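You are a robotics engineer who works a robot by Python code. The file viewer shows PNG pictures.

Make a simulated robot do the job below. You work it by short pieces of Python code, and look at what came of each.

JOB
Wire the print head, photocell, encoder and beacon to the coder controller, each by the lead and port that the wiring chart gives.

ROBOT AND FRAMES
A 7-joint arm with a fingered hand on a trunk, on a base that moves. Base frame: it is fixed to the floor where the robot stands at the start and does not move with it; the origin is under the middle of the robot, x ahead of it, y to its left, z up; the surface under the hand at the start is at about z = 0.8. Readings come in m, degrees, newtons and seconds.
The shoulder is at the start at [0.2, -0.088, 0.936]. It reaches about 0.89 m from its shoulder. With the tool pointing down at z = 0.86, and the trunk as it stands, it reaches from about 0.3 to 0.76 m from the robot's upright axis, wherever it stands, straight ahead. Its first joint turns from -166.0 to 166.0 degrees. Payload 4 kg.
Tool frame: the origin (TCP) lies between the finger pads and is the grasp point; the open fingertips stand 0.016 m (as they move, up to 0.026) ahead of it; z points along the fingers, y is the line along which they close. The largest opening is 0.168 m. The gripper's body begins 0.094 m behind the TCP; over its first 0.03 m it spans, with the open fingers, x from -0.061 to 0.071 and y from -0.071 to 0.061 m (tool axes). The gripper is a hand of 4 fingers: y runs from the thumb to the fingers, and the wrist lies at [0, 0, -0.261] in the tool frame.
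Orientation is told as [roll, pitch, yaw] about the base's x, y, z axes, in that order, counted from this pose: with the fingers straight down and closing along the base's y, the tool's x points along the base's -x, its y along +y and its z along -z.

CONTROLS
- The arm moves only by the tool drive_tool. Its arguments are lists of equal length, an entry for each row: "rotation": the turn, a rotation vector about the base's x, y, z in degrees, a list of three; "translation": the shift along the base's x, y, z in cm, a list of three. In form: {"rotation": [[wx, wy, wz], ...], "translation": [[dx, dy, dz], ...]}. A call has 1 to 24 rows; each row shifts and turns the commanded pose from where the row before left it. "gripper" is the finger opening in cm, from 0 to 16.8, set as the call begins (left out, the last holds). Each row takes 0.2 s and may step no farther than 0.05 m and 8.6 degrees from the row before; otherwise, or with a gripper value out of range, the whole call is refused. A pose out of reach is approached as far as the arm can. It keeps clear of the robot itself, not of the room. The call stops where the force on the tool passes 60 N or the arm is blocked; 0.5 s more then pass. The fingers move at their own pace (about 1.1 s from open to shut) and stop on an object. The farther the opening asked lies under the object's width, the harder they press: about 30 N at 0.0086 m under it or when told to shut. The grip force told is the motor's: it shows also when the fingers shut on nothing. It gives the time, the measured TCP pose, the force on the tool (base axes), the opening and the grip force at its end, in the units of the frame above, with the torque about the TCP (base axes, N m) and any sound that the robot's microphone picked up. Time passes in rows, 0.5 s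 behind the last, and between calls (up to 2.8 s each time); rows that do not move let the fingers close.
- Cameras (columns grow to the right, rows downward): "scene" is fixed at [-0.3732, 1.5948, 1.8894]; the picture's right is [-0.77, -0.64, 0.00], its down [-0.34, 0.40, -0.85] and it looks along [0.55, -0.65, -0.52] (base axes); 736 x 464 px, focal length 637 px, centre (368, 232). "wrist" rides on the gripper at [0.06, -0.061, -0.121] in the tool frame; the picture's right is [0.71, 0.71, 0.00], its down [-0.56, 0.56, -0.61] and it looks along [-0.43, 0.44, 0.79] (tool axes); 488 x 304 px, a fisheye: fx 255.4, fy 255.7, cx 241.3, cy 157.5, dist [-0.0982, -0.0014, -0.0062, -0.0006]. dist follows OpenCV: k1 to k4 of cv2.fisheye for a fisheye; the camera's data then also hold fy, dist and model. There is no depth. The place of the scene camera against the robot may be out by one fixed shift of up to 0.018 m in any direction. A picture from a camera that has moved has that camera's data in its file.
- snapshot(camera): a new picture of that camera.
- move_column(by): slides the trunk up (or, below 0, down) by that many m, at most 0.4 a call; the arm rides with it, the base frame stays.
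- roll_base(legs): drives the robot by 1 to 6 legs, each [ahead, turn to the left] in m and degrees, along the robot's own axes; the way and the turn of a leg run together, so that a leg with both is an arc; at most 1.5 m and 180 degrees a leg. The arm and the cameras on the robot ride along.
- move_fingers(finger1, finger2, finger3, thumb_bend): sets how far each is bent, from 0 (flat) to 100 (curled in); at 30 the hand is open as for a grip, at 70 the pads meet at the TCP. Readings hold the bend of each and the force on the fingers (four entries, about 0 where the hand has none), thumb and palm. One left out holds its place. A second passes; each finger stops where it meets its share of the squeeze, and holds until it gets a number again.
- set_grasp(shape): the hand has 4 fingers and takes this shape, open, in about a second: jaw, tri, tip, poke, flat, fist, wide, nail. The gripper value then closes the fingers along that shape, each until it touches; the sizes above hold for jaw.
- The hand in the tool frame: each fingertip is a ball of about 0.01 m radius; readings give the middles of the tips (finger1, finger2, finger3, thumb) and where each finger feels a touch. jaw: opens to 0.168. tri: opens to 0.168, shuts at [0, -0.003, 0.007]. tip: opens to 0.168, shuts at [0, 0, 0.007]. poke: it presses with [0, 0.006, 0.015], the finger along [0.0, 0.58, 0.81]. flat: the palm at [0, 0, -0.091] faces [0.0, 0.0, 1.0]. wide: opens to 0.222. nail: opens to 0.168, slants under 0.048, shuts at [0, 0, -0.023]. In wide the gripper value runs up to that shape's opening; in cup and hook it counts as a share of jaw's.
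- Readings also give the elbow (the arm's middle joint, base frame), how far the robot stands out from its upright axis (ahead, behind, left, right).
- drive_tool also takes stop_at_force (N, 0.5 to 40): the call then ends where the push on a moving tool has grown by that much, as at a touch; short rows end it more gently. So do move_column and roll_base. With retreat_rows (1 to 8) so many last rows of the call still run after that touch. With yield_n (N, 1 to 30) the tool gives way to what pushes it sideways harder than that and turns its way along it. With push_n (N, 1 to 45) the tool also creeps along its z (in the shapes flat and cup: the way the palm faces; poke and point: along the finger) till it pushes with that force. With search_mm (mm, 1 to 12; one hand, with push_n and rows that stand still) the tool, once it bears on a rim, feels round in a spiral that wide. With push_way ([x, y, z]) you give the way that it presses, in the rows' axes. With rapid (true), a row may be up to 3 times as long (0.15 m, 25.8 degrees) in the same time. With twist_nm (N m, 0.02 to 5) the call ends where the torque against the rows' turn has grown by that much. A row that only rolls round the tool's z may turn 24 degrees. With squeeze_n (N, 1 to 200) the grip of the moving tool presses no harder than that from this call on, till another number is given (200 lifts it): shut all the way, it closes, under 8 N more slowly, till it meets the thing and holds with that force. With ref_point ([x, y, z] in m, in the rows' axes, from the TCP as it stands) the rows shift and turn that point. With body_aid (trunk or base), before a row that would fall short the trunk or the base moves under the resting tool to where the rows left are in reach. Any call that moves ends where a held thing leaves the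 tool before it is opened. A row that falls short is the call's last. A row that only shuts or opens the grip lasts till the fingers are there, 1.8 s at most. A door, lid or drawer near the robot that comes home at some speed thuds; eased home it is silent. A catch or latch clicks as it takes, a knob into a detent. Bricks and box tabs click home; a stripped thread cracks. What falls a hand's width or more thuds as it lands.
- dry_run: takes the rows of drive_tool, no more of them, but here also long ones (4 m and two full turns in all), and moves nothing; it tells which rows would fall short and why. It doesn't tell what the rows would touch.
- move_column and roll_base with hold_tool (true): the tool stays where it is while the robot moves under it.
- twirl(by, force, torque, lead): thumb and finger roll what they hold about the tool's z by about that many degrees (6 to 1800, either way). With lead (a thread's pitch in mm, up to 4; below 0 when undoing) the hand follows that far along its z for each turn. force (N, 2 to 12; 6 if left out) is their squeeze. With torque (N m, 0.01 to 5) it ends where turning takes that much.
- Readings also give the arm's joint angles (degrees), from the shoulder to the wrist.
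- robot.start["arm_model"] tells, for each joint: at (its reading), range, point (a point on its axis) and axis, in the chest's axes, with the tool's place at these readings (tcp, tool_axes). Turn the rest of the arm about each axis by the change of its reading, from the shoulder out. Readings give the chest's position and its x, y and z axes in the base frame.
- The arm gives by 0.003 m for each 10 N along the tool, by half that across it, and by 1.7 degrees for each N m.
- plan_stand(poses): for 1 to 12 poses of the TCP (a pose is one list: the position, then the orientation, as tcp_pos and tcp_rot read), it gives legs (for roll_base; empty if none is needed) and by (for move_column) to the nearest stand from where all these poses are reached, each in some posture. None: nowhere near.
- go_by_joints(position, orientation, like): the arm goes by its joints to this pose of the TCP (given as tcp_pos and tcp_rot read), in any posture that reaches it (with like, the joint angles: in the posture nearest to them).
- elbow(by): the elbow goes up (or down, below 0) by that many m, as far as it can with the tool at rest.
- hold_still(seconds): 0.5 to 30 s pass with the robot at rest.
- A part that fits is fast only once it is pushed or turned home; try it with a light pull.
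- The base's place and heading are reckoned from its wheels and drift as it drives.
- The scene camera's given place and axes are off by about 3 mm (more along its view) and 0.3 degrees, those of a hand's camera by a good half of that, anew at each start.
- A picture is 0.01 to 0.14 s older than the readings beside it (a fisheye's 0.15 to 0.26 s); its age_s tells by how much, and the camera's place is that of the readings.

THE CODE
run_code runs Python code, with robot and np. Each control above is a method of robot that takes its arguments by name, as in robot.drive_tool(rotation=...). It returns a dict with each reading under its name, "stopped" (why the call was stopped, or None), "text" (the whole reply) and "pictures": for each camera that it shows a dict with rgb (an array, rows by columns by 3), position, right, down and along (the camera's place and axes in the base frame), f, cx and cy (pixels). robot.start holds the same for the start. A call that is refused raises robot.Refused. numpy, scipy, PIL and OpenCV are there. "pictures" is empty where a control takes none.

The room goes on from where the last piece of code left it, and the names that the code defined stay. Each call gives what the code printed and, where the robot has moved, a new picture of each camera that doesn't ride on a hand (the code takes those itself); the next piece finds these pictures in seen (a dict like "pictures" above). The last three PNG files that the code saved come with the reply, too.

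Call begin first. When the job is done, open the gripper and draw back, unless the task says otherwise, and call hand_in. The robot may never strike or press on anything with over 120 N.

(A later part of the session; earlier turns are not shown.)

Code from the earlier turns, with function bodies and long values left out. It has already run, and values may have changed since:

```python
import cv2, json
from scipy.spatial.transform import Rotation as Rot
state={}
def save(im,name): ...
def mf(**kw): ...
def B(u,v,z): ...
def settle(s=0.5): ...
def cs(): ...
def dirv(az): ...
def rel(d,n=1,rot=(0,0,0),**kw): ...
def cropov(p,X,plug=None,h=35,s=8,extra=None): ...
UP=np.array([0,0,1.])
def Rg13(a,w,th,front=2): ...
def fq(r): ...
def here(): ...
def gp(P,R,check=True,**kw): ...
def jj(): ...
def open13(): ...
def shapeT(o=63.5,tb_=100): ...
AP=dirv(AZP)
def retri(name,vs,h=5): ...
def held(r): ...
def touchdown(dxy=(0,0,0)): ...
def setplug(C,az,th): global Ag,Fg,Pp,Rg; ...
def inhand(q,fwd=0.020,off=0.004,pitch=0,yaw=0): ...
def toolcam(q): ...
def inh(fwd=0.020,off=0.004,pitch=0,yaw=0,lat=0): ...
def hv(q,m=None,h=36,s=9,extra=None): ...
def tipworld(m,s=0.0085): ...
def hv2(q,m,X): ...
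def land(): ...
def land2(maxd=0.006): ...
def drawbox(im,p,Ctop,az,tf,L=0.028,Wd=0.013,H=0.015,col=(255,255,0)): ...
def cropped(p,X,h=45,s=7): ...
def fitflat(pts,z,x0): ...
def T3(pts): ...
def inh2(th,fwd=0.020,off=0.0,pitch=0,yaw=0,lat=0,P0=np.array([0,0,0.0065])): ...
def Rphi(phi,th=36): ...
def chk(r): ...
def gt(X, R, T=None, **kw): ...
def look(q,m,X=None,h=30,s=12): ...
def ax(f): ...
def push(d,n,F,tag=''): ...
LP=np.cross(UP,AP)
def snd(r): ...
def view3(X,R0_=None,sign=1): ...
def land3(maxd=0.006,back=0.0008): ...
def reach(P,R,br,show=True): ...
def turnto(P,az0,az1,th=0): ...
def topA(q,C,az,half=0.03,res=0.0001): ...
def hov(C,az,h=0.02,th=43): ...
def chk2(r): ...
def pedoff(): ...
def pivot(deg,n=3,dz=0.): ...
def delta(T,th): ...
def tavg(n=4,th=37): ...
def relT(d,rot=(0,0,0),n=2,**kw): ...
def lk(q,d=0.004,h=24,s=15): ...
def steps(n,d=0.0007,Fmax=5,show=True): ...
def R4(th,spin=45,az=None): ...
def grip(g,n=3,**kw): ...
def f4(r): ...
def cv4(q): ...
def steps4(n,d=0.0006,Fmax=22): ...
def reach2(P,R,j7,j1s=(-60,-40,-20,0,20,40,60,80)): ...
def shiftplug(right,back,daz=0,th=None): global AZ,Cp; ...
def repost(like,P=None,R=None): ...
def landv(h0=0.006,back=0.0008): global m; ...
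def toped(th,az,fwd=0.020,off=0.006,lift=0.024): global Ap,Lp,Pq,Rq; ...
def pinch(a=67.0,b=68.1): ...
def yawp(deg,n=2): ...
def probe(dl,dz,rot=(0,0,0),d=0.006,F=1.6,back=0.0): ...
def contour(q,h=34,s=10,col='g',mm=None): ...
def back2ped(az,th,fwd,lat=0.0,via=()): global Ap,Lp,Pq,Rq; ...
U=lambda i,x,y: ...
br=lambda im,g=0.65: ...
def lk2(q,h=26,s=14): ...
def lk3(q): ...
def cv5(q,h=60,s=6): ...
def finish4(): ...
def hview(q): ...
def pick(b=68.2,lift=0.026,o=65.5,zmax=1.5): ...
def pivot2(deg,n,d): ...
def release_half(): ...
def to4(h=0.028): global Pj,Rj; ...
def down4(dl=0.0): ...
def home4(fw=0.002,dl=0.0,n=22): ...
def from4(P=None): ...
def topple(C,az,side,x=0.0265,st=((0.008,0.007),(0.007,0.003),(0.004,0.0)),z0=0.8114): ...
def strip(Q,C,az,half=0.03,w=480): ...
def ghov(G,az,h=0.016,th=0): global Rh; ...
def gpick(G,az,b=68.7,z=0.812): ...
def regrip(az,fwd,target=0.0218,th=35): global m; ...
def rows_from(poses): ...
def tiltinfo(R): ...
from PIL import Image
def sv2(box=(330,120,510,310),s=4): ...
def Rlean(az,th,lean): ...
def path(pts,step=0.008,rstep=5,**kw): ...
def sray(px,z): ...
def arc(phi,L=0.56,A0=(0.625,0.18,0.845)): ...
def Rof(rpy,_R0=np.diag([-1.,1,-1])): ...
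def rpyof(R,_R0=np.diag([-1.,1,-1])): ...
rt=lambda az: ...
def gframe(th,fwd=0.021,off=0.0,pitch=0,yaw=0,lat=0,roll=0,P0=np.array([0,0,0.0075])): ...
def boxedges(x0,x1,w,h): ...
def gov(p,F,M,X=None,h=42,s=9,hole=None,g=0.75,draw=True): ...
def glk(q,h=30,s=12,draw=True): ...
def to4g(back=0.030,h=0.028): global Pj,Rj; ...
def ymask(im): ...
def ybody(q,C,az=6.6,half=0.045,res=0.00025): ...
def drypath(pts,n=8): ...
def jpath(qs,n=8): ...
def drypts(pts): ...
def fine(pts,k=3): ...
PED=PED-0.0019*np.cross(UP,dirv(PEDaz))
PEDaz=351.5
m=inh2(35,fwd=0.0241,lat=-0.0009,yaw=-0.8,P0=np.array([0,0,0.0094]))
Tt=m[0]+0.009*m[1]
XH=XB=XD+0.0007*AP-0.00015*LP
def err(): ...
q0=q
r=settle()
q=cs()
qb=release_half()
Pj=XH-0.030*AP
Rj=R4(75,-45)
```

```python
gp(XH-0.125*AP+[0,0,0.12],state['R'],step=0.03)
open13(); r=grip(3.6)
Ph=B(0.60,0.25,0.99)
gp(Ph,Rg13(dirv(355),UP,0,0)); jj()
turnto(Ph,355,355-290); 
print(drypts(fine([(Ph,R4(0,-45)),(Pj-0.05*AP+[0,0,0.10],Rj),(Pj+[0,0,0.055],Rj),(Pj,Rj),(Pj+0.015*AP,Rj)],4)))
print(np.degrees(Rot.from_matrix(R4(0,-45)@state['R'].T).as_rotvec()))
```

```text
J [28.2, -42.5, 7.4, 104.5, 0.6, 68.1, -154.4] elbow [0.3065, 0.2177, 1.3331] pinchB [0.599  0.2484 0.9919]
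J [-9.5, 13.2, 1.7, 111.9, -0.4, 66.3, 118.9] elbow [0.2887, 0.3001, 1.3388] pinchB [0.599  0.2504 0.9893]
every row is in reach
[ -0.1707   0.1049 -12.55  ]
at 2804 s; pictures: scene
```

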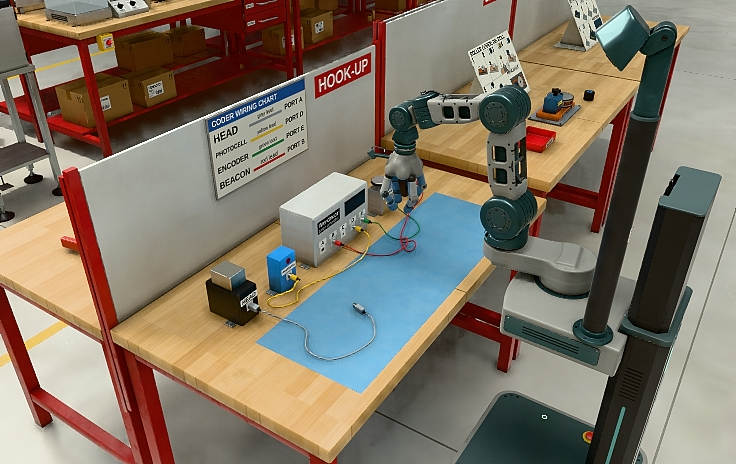

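```python
gp(Ph,R4(0,-45)); 
gp(Pj-0.05*AP+[0,0,0.10],Rj,rstep=7); jj()
gp(Pj+[0,0,0.055],Rj,step=0.015); jj(); gp(Pj+[0,0,0.032],Rj,step=0.008,stop_at_force=4); r=settle(); f4(r); jj(); q=cs()
save(np.hstack([cv5(q),br(cropov(q,XH-0.015*AP,(XH-0.0053*AP,AP),h=40,s=9),0.8)]),'c.png')
save(np.array(Image.fromarray(q['rgb']).resize((1464,912),Image.LANCZOS)),'d.png')
```

```text
J [-39.6, 85.4, 32.7, 144.8, -67.1, -41.4, 62.0] elbow [0.336, 0.2646, 1.2581] pinchB [0.7032 0.2404 0.9494]
J [-38.7, 75.8, 43.2, 131.7, -61.1, -47.9, 70.9] elbow [0.3813, 0.2668, 1.2162] pinchB [0.7535 0.2422 0.9034]
t 2810.8 w 0.0344 g 0.0 F [0.1, 0.0, 0.0, 0.0, 0.0, 0.0] ext [-0.05  0.4   0.23] tips [[29, 0, 8], [0, 28, 7], [-28, 1, 7], [1, -27, 7]] touch [] 
J [-40.3, 78.2, 49.5, 128.6, -64.7, -48.6, 66.0] elbow [0.3911, 0.2604, 1.1921] pinchB [0.7531 0.242  0.8812]
at 2811 s; pictures: scene, c.png, d.png
```

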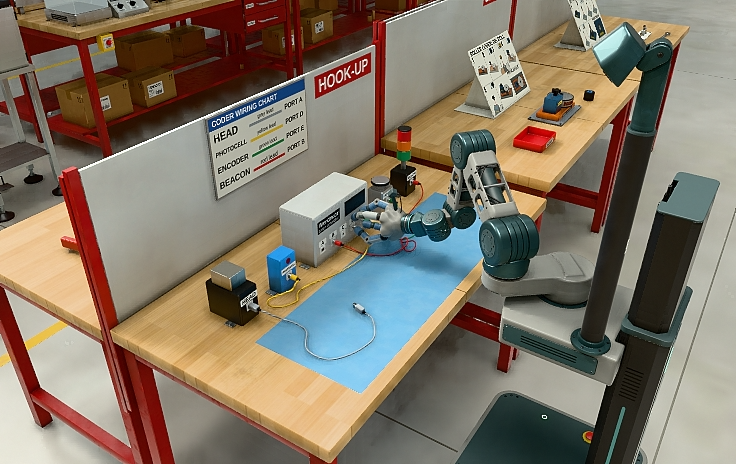

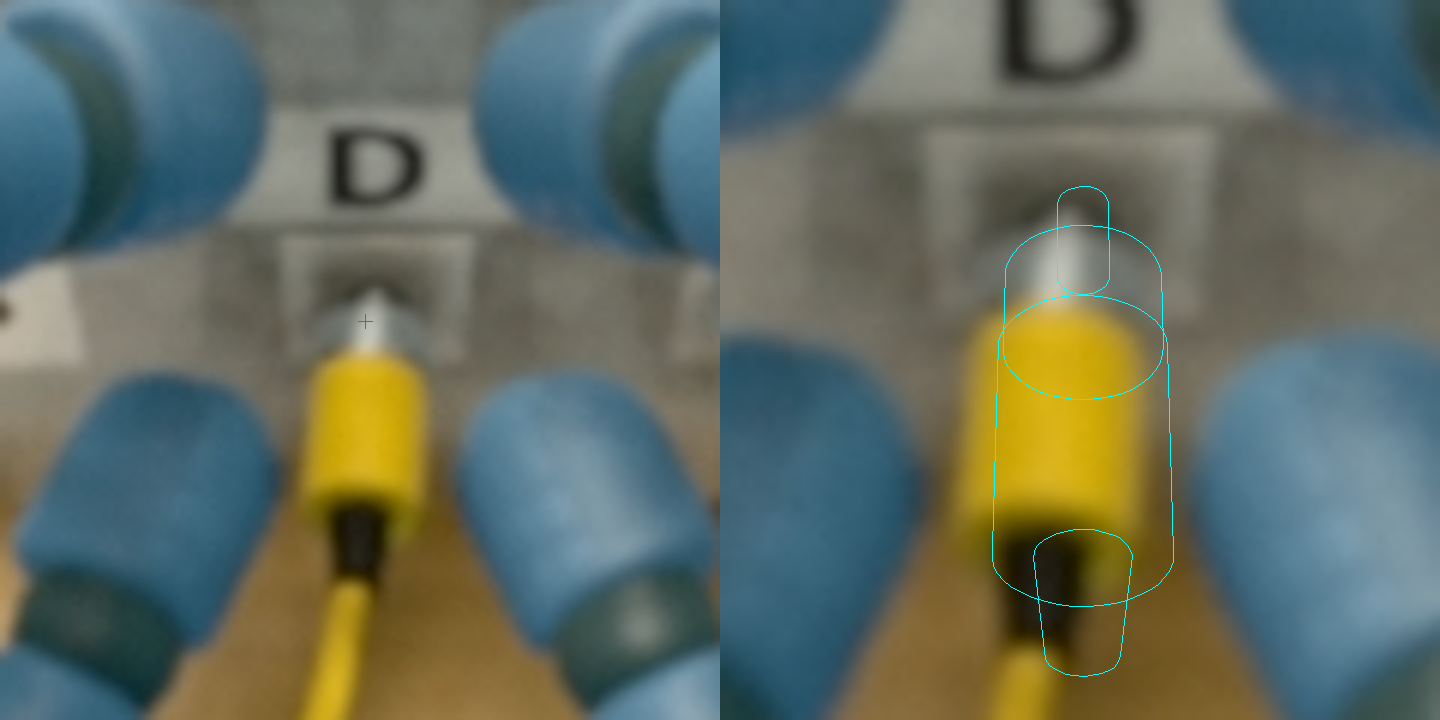

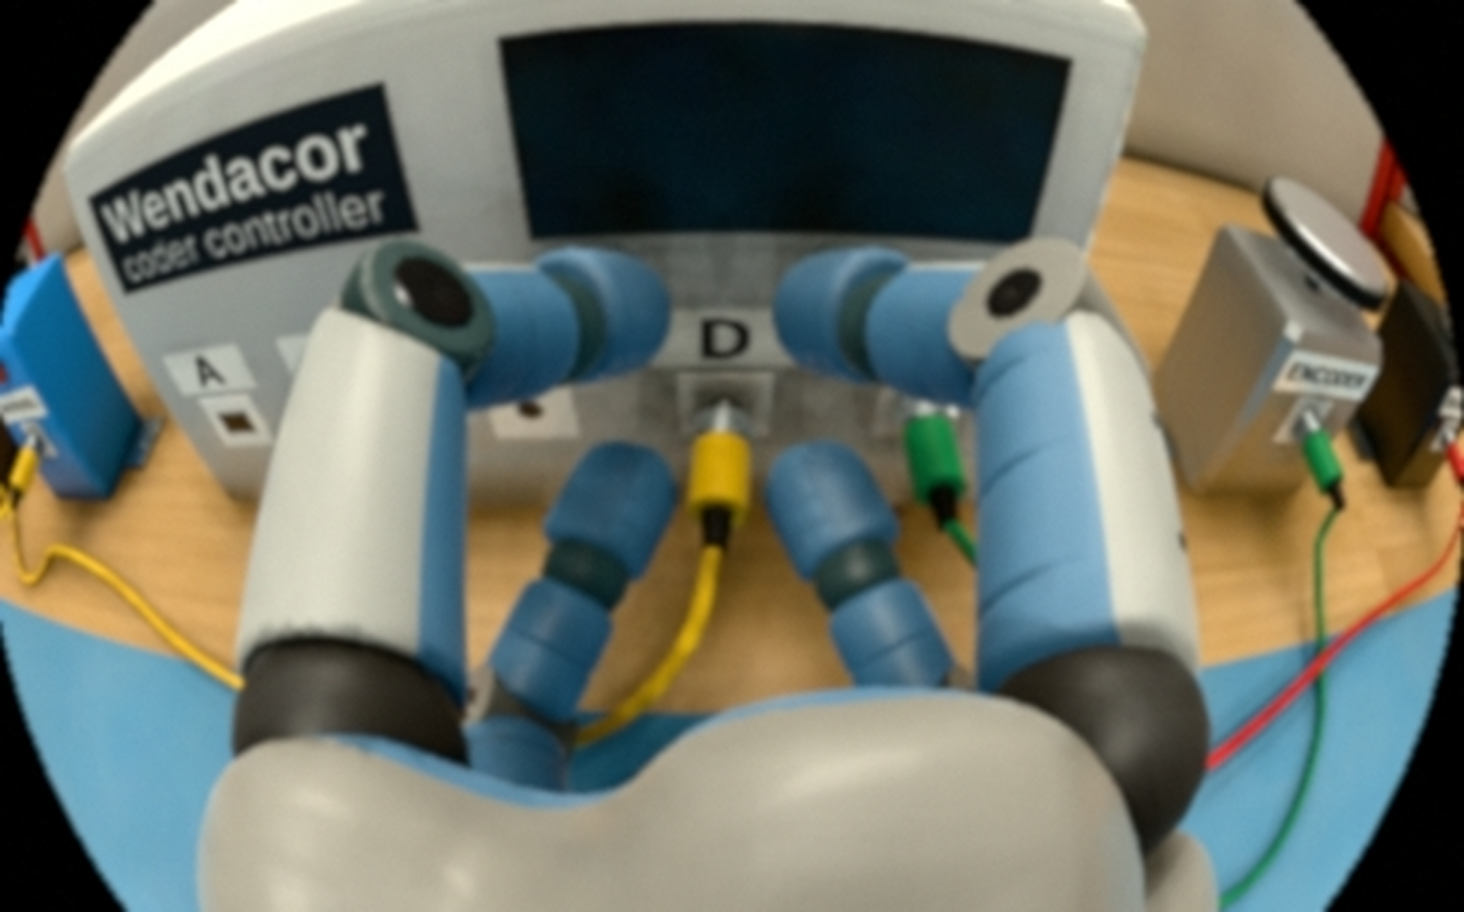

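```python
down4(0.3)
```

```text
t 2812.8 w 0.0344 g 0.1 F [0.0, 0.1, 0.0, 0.0, 0.0, 0.0] ext [-0.01 -0.1   0.1 ] tips [[29, 0, 8], [0, 28, 7], [-28, 1, 7], [1, -27, 7]] touch [] 
t 2814.3 w 0.0344 g 0.1 F [0.1, 0.1, 0.1, 0.1, 0.0, 0.0] ext [0.02 0.2  0.8 ] tips [[29, 0, 8], [0, 28, 7], [-28, 1, 7], [1, -27, 7]] touch [] 
[-0.22  0.15  1.05]
J [-42.3, 80.9, 58.0, 123.4, -68.4, -49.2, 61.1] elbow [0.4008, 0.2507, 1.1583] pinchB [0.7524 0.2417 0.8501]
at 2815 s; pictures: scene, c.png
```

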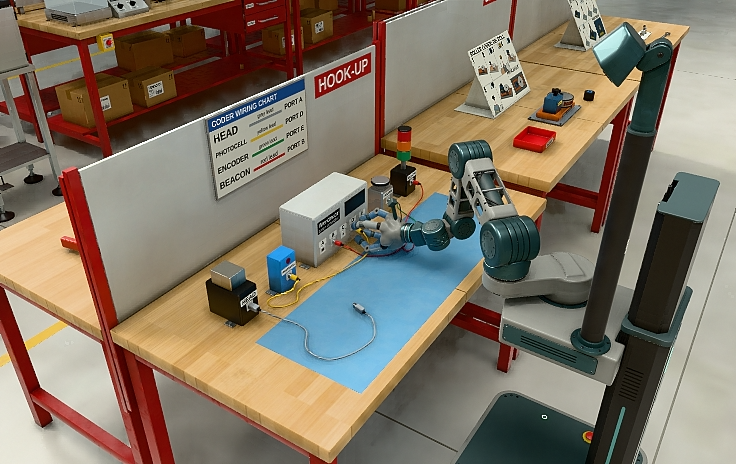

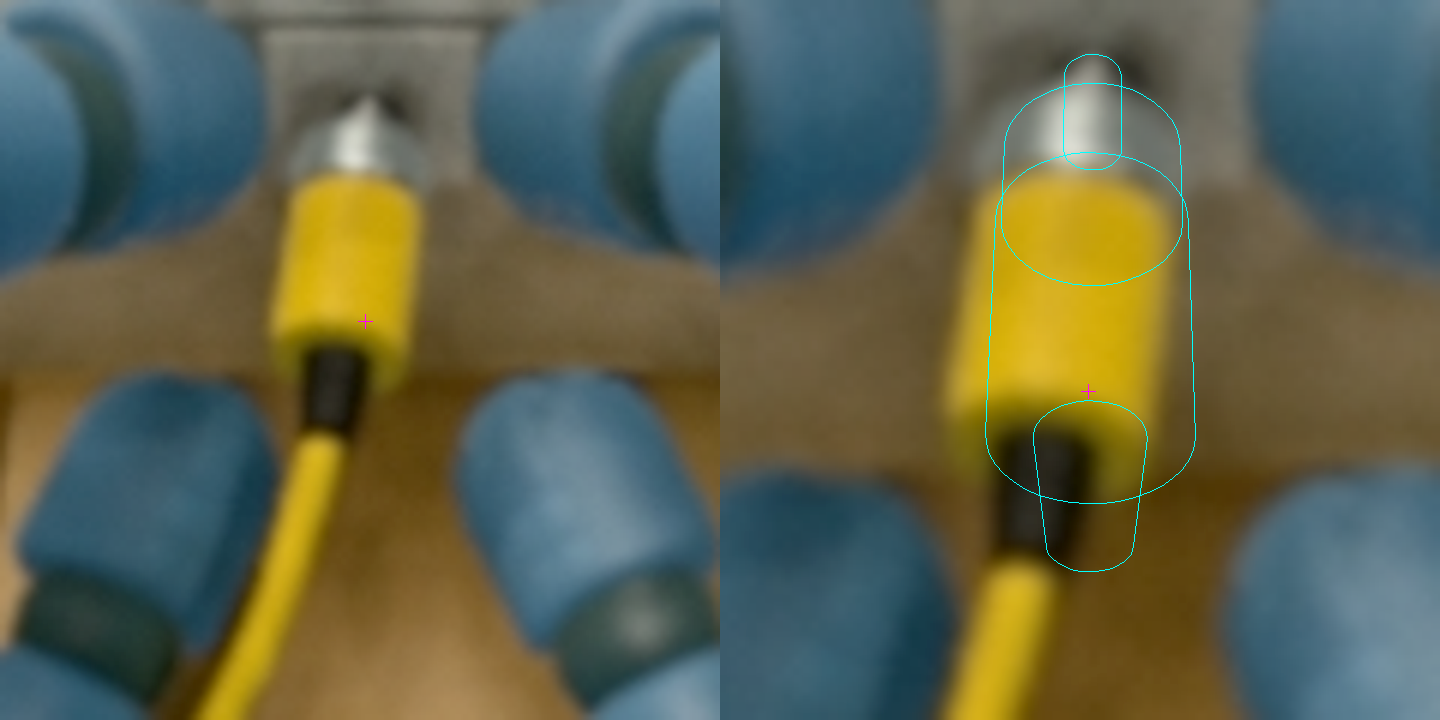

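```python
r=rel(0.0015*AP+0.0004*LP+[0,0,-0.0005],n=2)
r=grip(0.6,squeeze_n=16); f4(r); r=settle(); f4(r); qa=cs(); heard=False
for i in range(5):
    r=rel(0.0007*AP,n=1); F=ax(r['force']); s=[x for x in snd(r) if not x.startswith('joints allow')]
    print(i,ax((here()-XH)*1000),F,r['finger forces'],s)
    if s or abs(F[0])>6 or r['stopped']: break
settle(); qb=cs(); save(np.hstack([cv5(qa),cv5(qb)]),'c.png')
```

```text
t 2816.8 w 0.0081 g 6.0 F [7.0, 7.5, 7.5, 0.0, 8.0, 0.1] ext [0.56 0.26 0.49] tips [[13, 1, 6], [0, 14, 7], [-15, -1, 7], [0, -13, 8]] touch [[7, 0, 8], [0, 8, 6], [-7, 0, 4], [0, -6, 8]] 
t 2817.3 w 0.0076 g 5.7 F [5.7, 6.7, 6.6, 0.0, 7.0, 0.1] ext [-0.44  0.32  0.71] tips [[14, 0, 8], [0, 14, 7], [-15, -1, 7], [0, -13, 8]] touch [[7, 0, 9], [0, 7, 6], [-8, -1, 5], [0, -6, 8]] 
0 [-28.95   0.61  -1.44] [-3.4   0.22  1.3 ] [5.6, 5.9, 5.5, 0.1, 7.1, 0.0] []
1 [-28.76   0.48  -1.04] [-2.9   0.16  1.4 ] [7.4, 7.3, 7.0, 0.1, 8.8, 0.1] []
2 [-28.5    0.96  -0.74] [-6.13 -0.64  0.8 ] [8.4, 8.2, 7.5, 0.0, 9.4, 0.1] []
at 2819 s; pictures: scene, c.png
```

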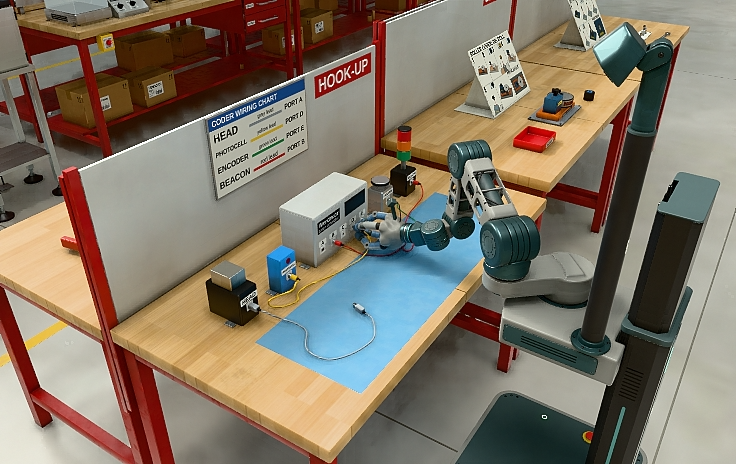

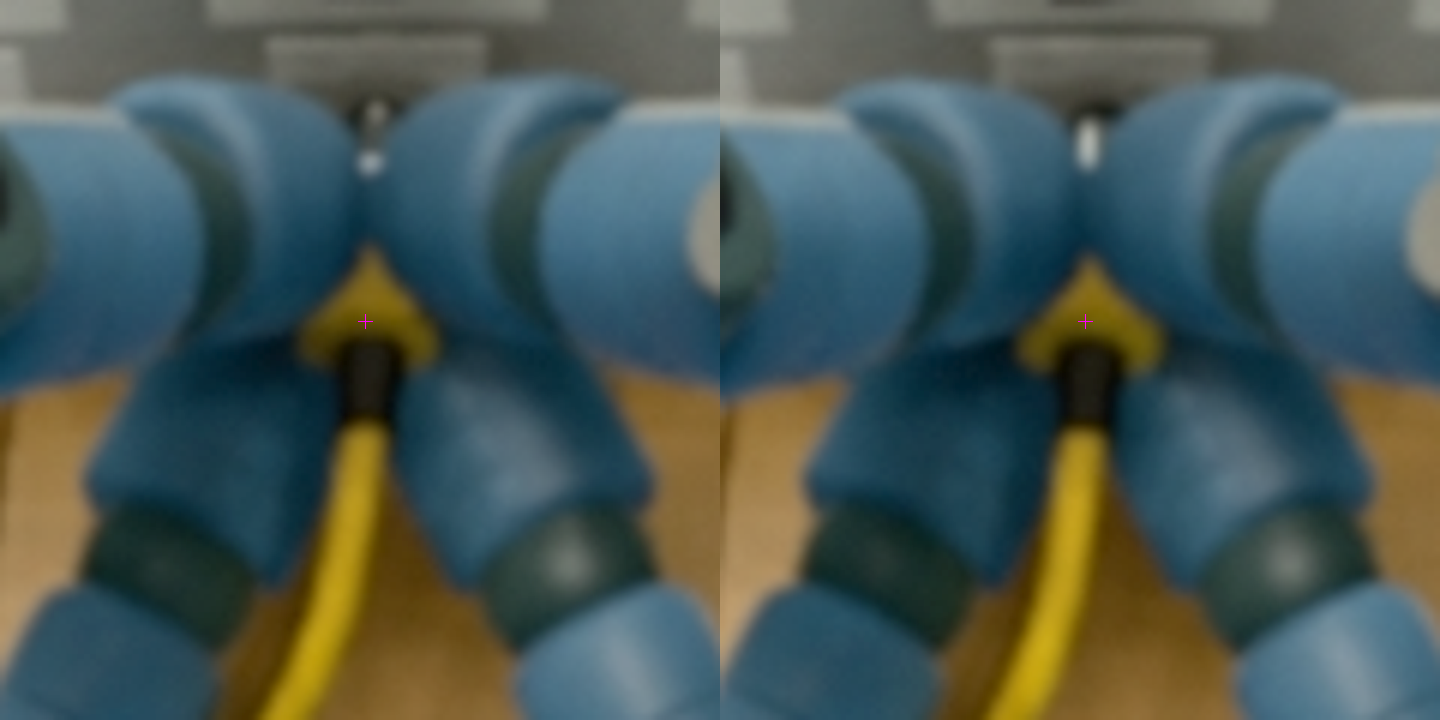

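```python
for i in range(20):
    r=rel(0.0007*AP,n=1); F=ax(r['force']); s=[x for x in snd(r) if not x.startswith('joints allow')]
    print(i,ax((here()-XH)*1000),F,r['finger forces'],s)
    if any('snap' in x or 'click' in x for x in s): heard=True; break
    if abs(F[0])>17 or r['stopped']: break
print('heard',heard)
if heard: finish4()
else:
    settle(); qb=cs(); save(cv5(qb),'c.png')
```

```text
0 [-28.7    2.59  -0.94] [-6.72 -0.57  2.3 ] [9.1, 8.3, 8.1, 0.0, 10.0, 0.0] []
1 [-28.59   2.68  -0.94] [-6.39  0.5   1.5 ] [8.5, 8.3, 8.0, 0.0, 10.2, 0.0] []
2 [-28.22   2.43  -0.15] [-8.35 -0.67  0.8 ] [8.7, 8.2, 7.7, 0.1, 10.4, 0.1] []
3 [-28.14   2.21  -0.25] [-7.57 -0.06  1.1 ] [8.5, 7.7, 7.4, 0.0, 8.9, 0.0] []
4 [-26.48   1.01   0.55] [-9.61  0.5   1.3 ] [10.5, 9.9, 9.6, 0.1, 12.3, 0.1] []
5 [-26.18   0.16  -0.35] [-11.06   0.18   1.7 ] [9.8, 9.5, 9.2, 0.0, 11.7, 0.0] []
6 [-26.11  -0.05  -0.25] [-10.57   0.12   1.  ] [10.9, 10.4, 9.5, 0.0, 12.6, 0.0] []
7 [-25.71  -0.1   -0.63] [-12.86   0.3    1.2 ] [11.2, 10.4, 9.6, 0.0, 13.2, 0.1] []
8 [-23.94   1.19   1.46] [-8.81  0.5   2.1 ] [10.9, 10.2, 9.4, 0.0, 12.4, 0.0] ['heard: snap']
heard True
0 [-23.64   1.15   1.27] [-8.46  0.86  2.3 ] [11.1, 10.1, 9.4, 0.0, 12.5, 0.0] []
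1 [-22.64   1.01   0.77] [-9.36 -0.74  2.7 ] [11.3, 10.1, 9.4, 0.0, 12.4, 0.0] []
2 [-22.66   0.92   0.78] [-8.93 -0.49  3.7 ] [11.2, 10.1, 9.3, 0.1, 12.4, 0.1] []
3 [-22.37   0.78   0.88] [-12.11  -0.09   3.4 ] [11.4, 10.2, 9.4, 0.0, 13.1, 0.0] []
4 [-22.17   0.75   1.07] [-15.68  -0.45   2.7 ] [11.6, 10.5, 9.8, 0.0, 13.3, 0.0] []
pull [-22.9    0.57   1.09] [-1.09 -0.67  2.5 ] ["joints allow a turn about the tool's z of: [130.0, -280.0]"]
pull [-23.     0.58   1.19] [ 1.31 -0.77  2.3 ] ["joints allow a turn about the tool's z of: [130.0, -280.0]"]
pull [-23.2    0.61   1.09] [ 3.31 -0.11  2.8 ] ["joints allow a turn about the tool's z of: [130.0, -280.0]"]
mean [ 3.03 -0.27  2.54]
t 2832.4 w 0.0371 g 0.0 F [0.0, 0.0, 0.0, 0.0, 0.0, 0.1] ext [ 0.3  -0.05  1.21] tips [[28, 0, 7], [0, 27, 7], [-29, 0, 7], [0, -28, 6]] touch [] 
t 2836.2 w 0.0367 g 0.1 F [0.1, 0.1, 0.1, 0.0, 0.0, 0.1] ext [0.98 0.58 0.  ] tips [[28, 0, 7], [0, 27, 7], [-27, 0, 7], [0, -28, 6]] touch []
at 2837 s; pictures: scene, c.png
```

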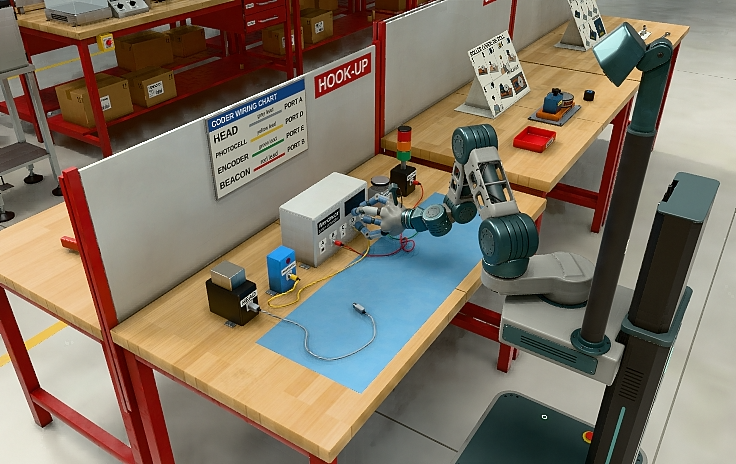

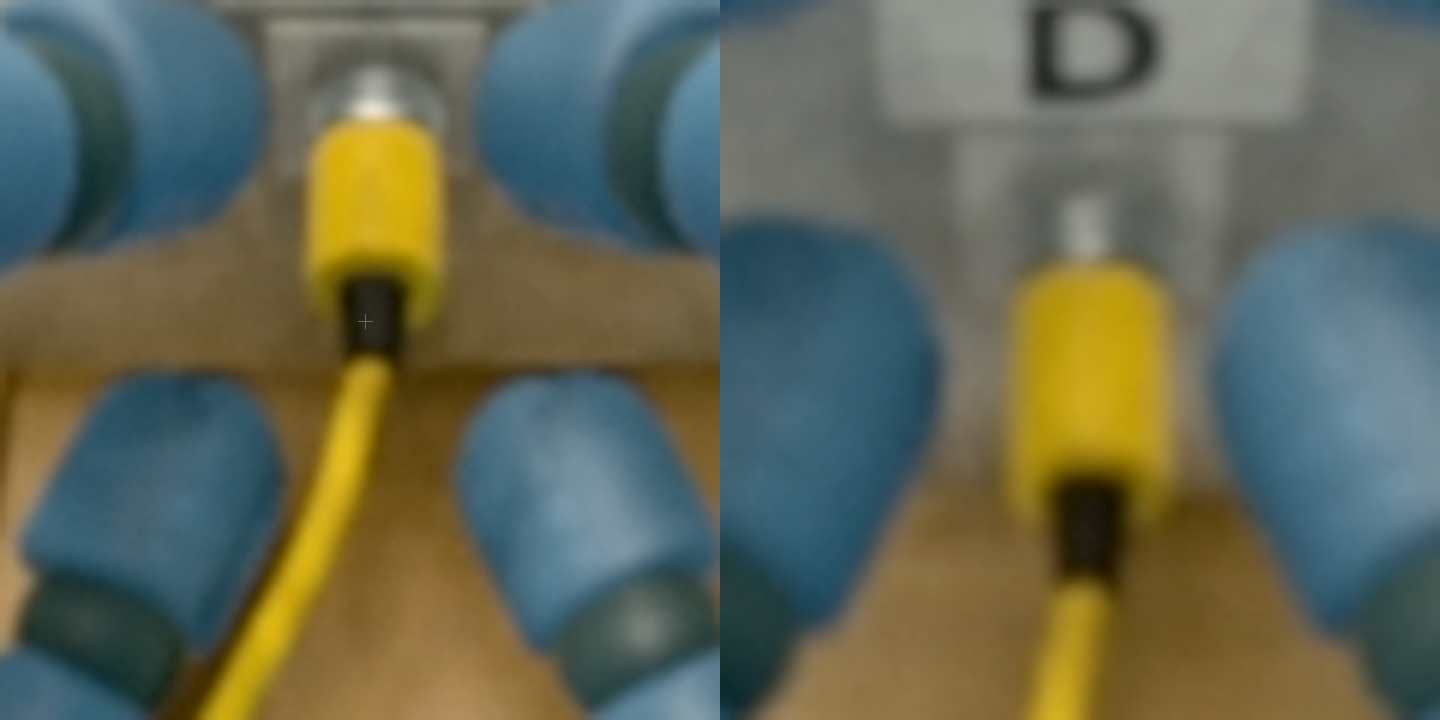

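```python
from4()
gp(Ph,R4(0,-45)); jj()
turnto(B(0.58,0.36,0.97),52.15,345); grip(3.6,squeeze_n=200); shapeT(65); jj()
```

```text
J [-45.6, 62.4, 14.7, 91.0, 0.8, 74.5, 117.0] elbow [0.2859, 0.3656, 1.3014] pinchB [0.5995 0.2488 0.9916]
J [-27.7, 20.6, 2.2, 113.1, -0.2, 64.6, -150.6] elbow [0.2685, 0.3563, 1.3277] pinchB [0.5797 0.3599 0.9691]
[65.0, 100.0, 65.0, 99.0] [0.1, 0.1, 0.0, 0.0, 0.0, 0.0] [[0.0201, -0.0003, 0.0069], [-0.0001, -0.0195, -0.055], [-0.0205, -0.0002, 0.0069], [0.0, 0.0209, -0.022]] 0.0261 0.0
J [-27.7, 20.6, 2.2, 113.1, -0.3, 64.6, -150.5] elbow [0.2685, 0.3563, 1.3277] pinchB [0.5797 0.3598 0.9691]
at 2862 s; pictures: scene
```

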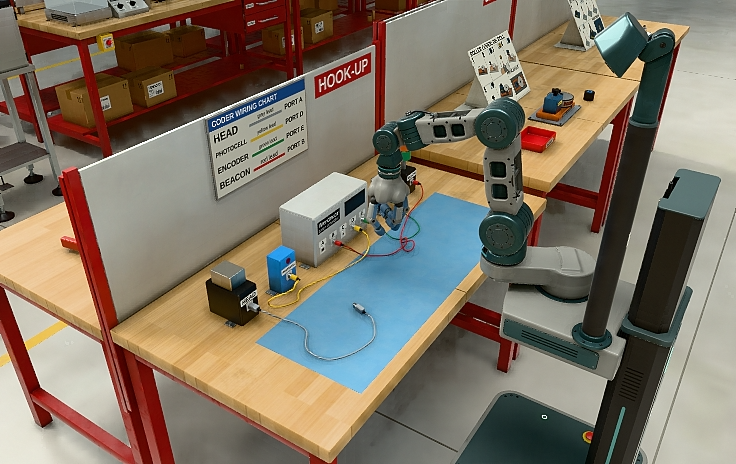

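```python
mf(finger1=62,finger3=62); fq(settle())
q=ghov(PED,PEDaz,h=0.018,th=0)
save(br(np.hstack([topA(q,PED,PEDaz,0.035),cv2.resize(topA(q,PED-[0,0,0.012],PEDaz,0.12,0.0003),(700,700))])),'c.png')
```

```text
t=2863.4 f1=(26.1,6.9) f3=(-26.4,7.1) F=0.1,0.1 oth=0.0,0.0 grip=0.0 ext=[0.3, -0.1, 0.3] touch=None,None 
J [-40.1, 11.5, 25.9, 113.1, -0.1, 41.1, -136.1] elbow [0.3203, 0.4571, 1.295] pinchB [0.5596 0.5242 0.8332]
at 2867 s; pictures: scene, c.png
```

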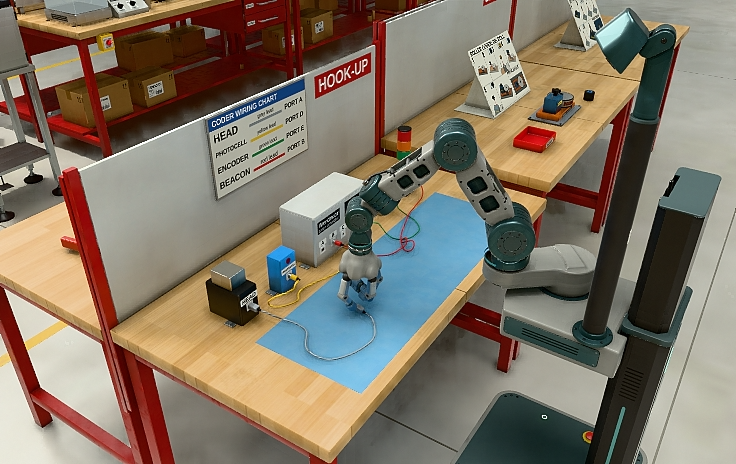

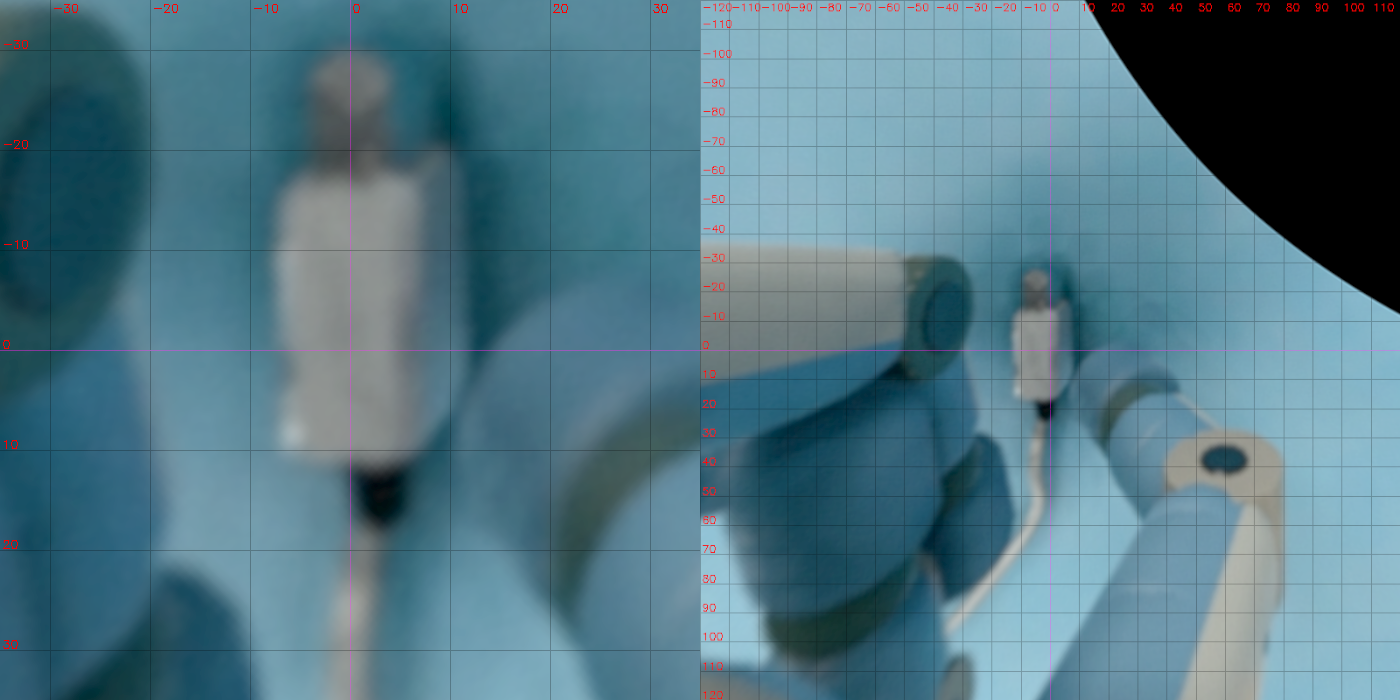

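```python
G=PED+0.003*dirv(PEDaz); azg=352
Q,L,R_=topple(G,azg,+1)
rel(-0.006*L,n=2); r=rel([0,0,0.012],n=2); settle(1.5); Q.append(cs()); settle(2); Q.append(cs())
Cg=G+0.012*L; Cg[2]=0.813
strip(Q,Cg,azg,half=0.035)
```

```text
t=2870.0 f1=(27.4,6.8) f3=(-26.4,7.1) F=0.0,0.0 oth=0.0,0.1 grip=0.0 ext=[0.2, 0.2, -0.2] touch=None,None 
t=2872.2 f1=(27.4,6.8) f3=(-26.4,7.1) F=0.2,0.0 oth=0.0,0.0 grip=0.1 ext=[-0.5, 0.1, -0.2] touch=None,None 
t=2873.5 f1=(27.4,6.8) f3=(-26.4,7.1) F=0.4,0.0 oth=0.1,0.0 grip=0.1 ext=[-0.2, -0.2, -0.4] touch=[0.0215, 0.0003, 0.013],None 
t=2874.6 f1=(26.3,6.9) f3=(-26.4,7.1) F=1.0,0.1 oth=0.0,0.0 grip=0.8 ext=[-0.6, -0.4, 1.6] touch=[0.0223, -0.0008, 0.0146],None
at 2880 s; pictures: scene, c.png
```

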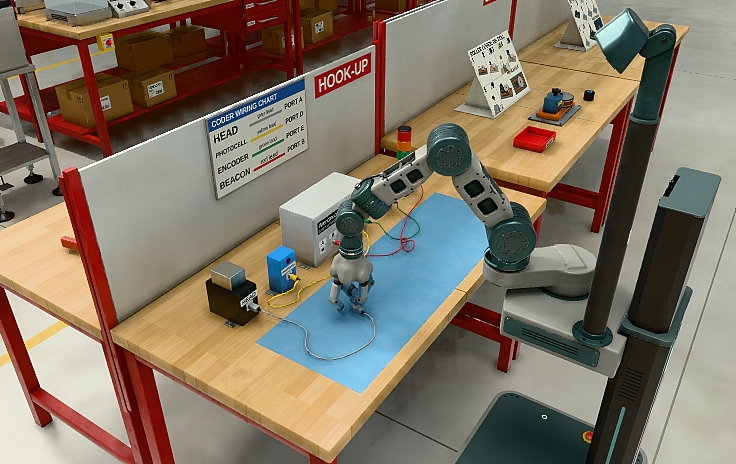

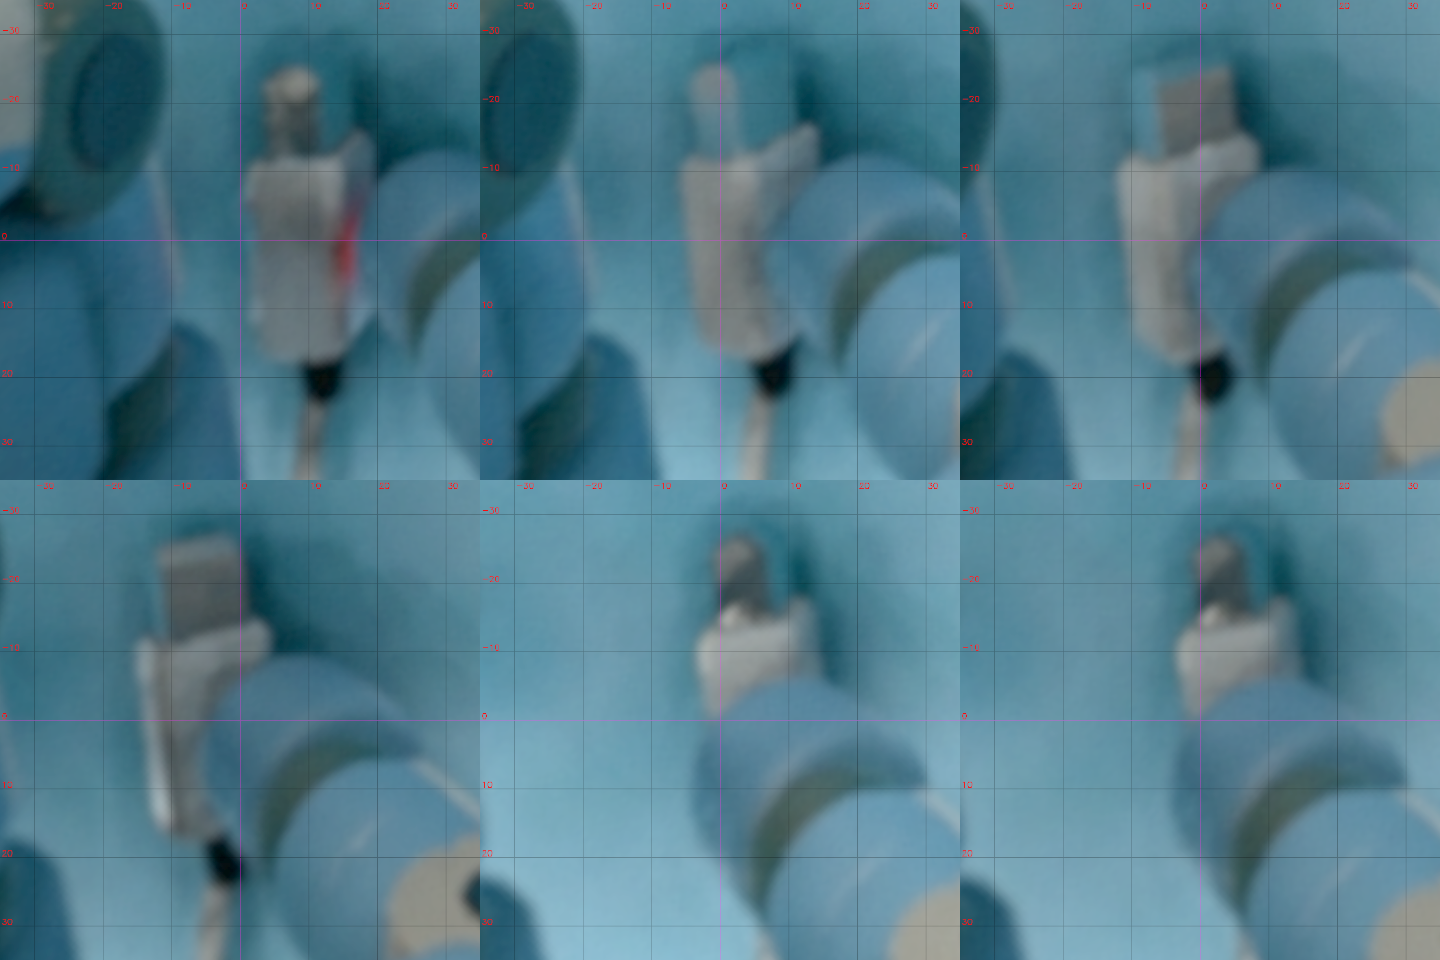

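```python
G=Cg-0.0055*L-0.001*dirv(azg); G[2]=0.8165; azg=355
q=ghov(G,azg,h=0.018,th=0)
```

```text
J [-40.5, 11.7, 27.0, 111.1, -0.1, 41.9, -139.4] elbow [0.324, 0.4628, 1.293] pinchB [0.5638 0.5286 0.8348]
at 2882 s; pictures: scene, c.png
```

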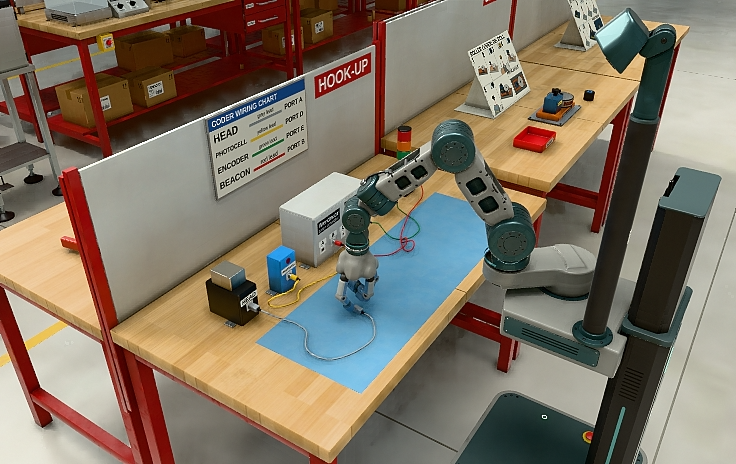

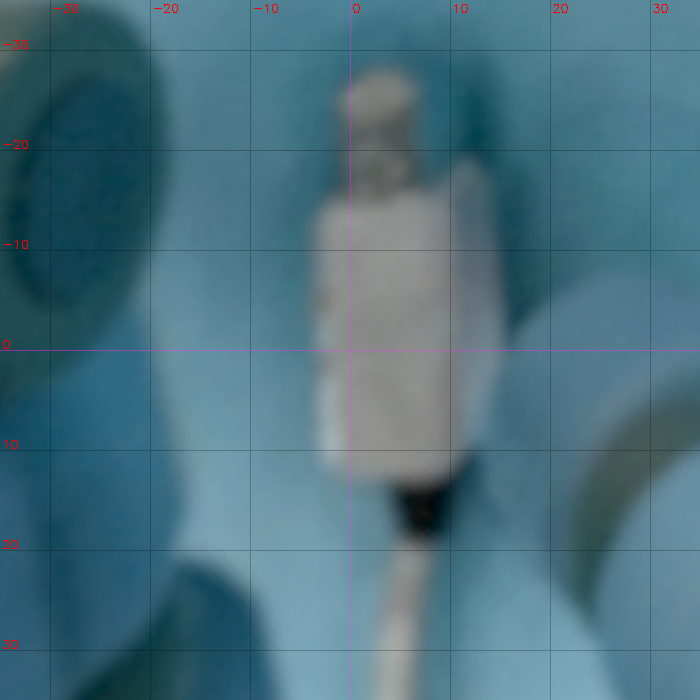

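```python
G=G-0.003*np.cross(UP,dirv(azg))+0.001*dirv(azg); azg=356
Q,L,R_=topple(G,azg,-1)
rel(-0.008*L+[0,0,0.002],n=2); r=rel([0,0,0.012]+0.003*L,n=2); settle(1.5); Q.append(cs()); settle(2); Q.append(cs())
Cg=G+0.012*L; Cg[2]=0.813
strip(Q,Cg,azg,half=0.035)
```

```text
t=2885.2 f1=(26.3,6.3) f3=(-26.4,7.1) F=0.0,0.0 oth=0.1,0.0 grip=0.1 ext=[-0.6, -0.3, 0.2] touch=None,None 
t=2887.1 f1=(26.3,6.3) f3=(-26.4,7.1) F=0.1,0.1 oth=0.0,0.0 grip=0.2 ext=[0.0, -0.1, -0.5] touch=None,None 
t=2888.4 f1=(26.3,6.3) f3=(-26.4,7.1) F=0.0,0.1 oth=0.0,0.0 grip=0.1 ext=[0.0, -0.2, 0.1] touch=None,None 
t=2889.7 f1=(26.3,6.3) f3=(-26.4,7.1) F=0.0,0.2 oth=0.1,0.0 grip=0.2 ext=[1.2, -0.4, 0.6] touch=None,None
at 2895 s; pictures: scene, c.png
```

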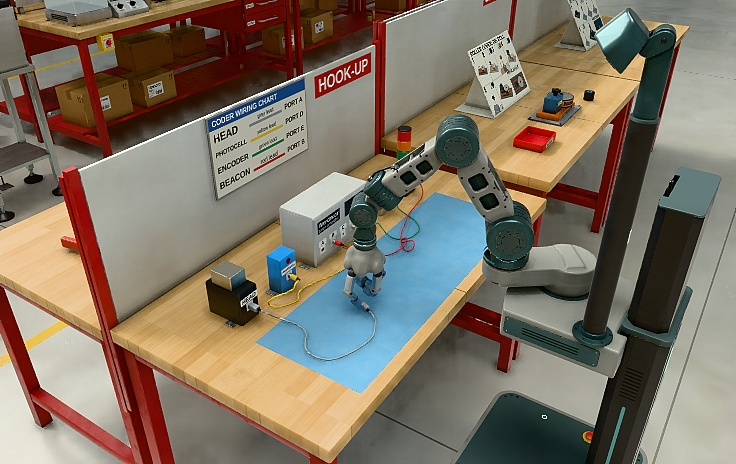

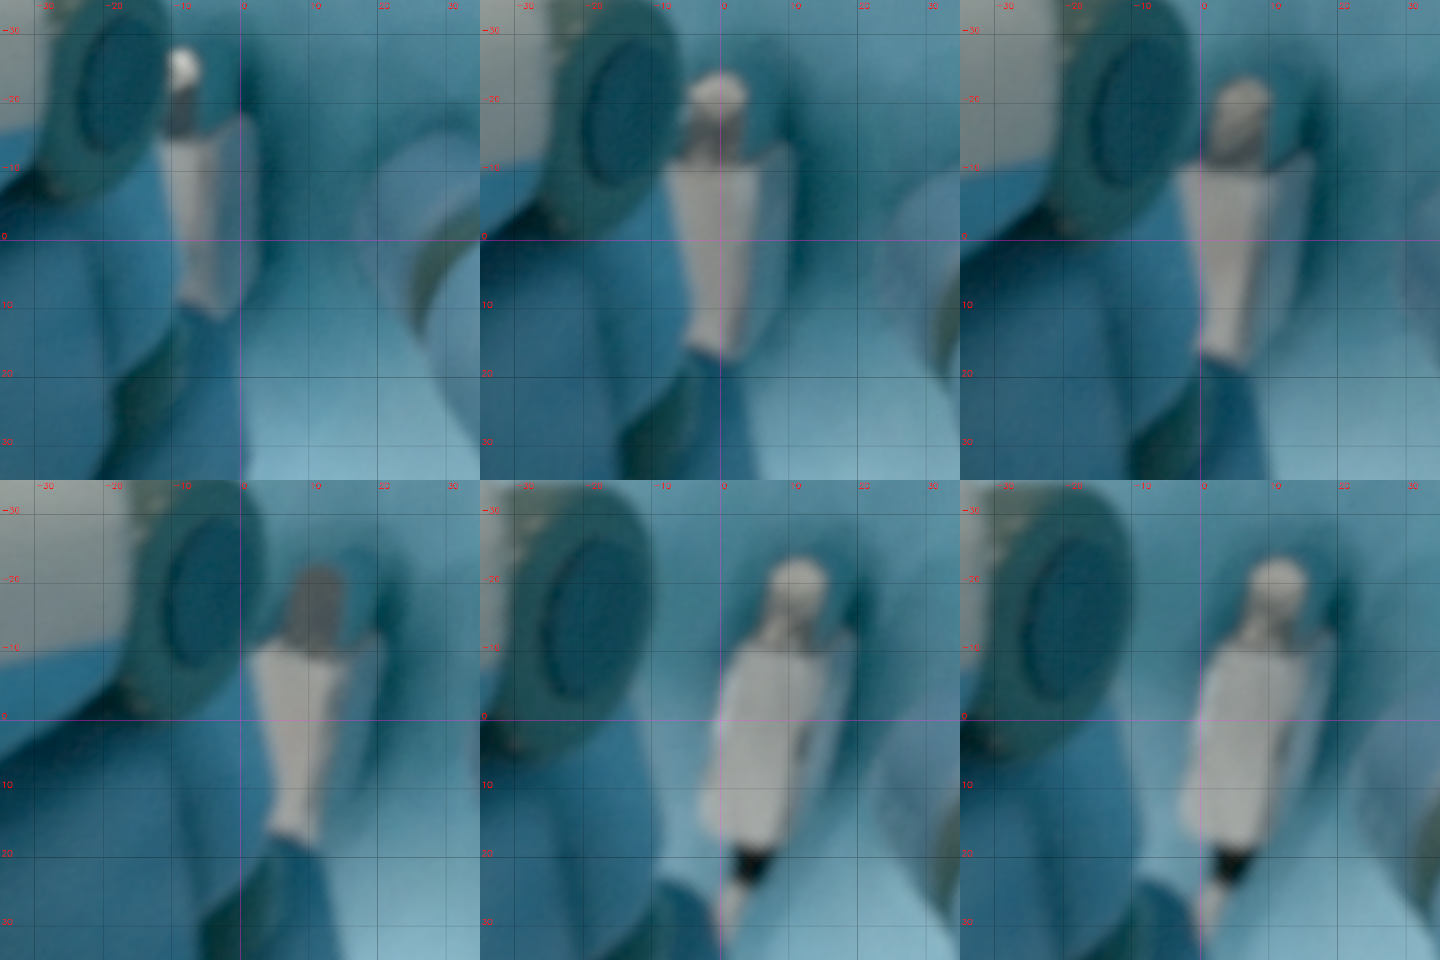

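```python
G=Cg+0.0070*L-0.004*dirv(azg); G[2]=0.8165; azg=346
q=ghov(G,azg,h=0.018,th=0)
```

```text
J [-39.4, 12.2, 24.4, 115.4, 0.0, 40.3, -132.2] elbow [0.3167, 0.4509, 1.3014] pinchB [0.5552 0.5094 0.8344]
at 2897 s; pictures: scene, c.png
```

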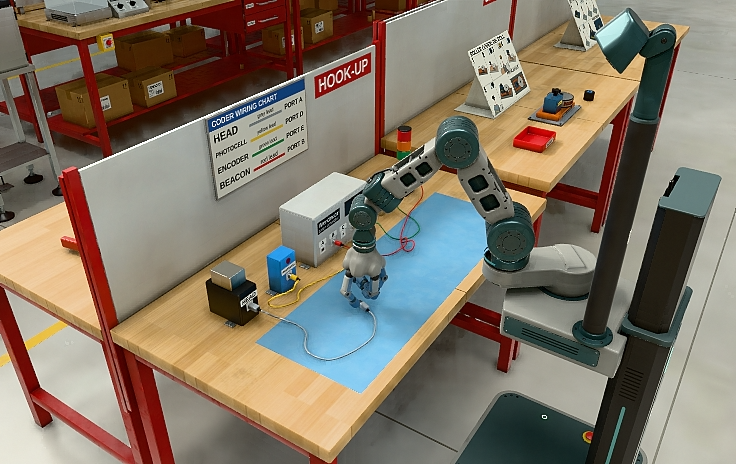

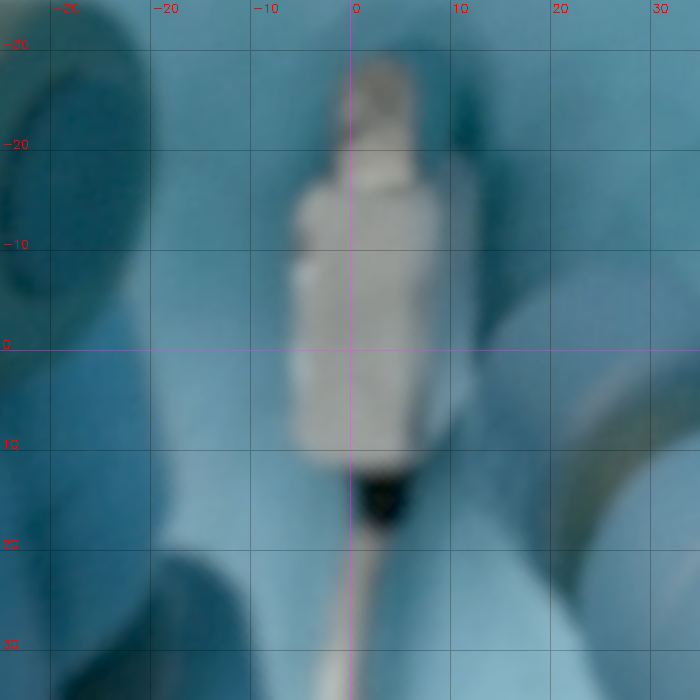

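```python
G=G-0.001*np.cross(UP,dirv(azg))+0.002*dirv(azg); azg=344.5
L=np.cross(UP,dirv(azg)); R_=Rg13(dirv(azg),UP,0,0)
def gpos(l,z,a=0): 
    P=G+l/1000*L+a/1000*dirv(azg); P=P.copy(); P[2]=z; return P
gp(gpos(5,0.832),R_,step=0.005); gp(gpos(5,0.8185),R_,step=0.004)
Q=[]
for l,z in [(11,0.8185),(19,0.8226),(27,0.8242),(33,0.8242),(38,0.8240),(42,0.8240)]:
    r=gp(gpos(l,z),R_,step=0.002,check=False); fq(r); print(np.round((here()-G)@L*1000,1),round(here()[2],4)); Q.append(cs())
    if r['finger forces'][0]>2: break
Cg=G+0.014*L; Cg[2]=0.8135
strip(Q,Cg,azg,half=0.035)
```

```text
t=2900.3 f1=(26.3,6.3) f3=(-26.4,7.1) F=0.1,0.0 oth=0.1,0.0 grip=0.2 ext=[0.3, -0.5, -0.5] touch=None,None 
11.2 0.8175
t=2901.6 f1=(26.8,6.8) f3=(-26.4,7.1) F=0.1,0.0 oth=0.0,0.1 grip=0.1 ext=[1.0, 0.2, 0.2] touch=None,None 
18.8 0.8233
t=2903.0 f1=(26.8,6.8) f3=(-26.4,7.1) F=0.2,0.0 oth=0.0,0.0 grip=0.7 ext=[-0.3, 0.3, 0.2] touch=None,None 
27.1 0.8245
t=2904.1 f1=(25.7,6.9) f3=(-26.4,7.1) F=0.0,0.1 oth=0.0,0.0 grip=0.1 ext=[0.4, -0.2, -0.1] touch=None,None 
32.7 0.825
t=2905.1 f1=(25.7,6.9) f3=(-26.4,7.1) F=2.5,0.0 oth=0.1,0.1 grip=1.2 ext=[0.3, 1.0, 2.9] touch=[0.0272, 0.001, 0.0184],None 
39.1 0.8255
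at 2905 s; pictures: scene, c.png
```

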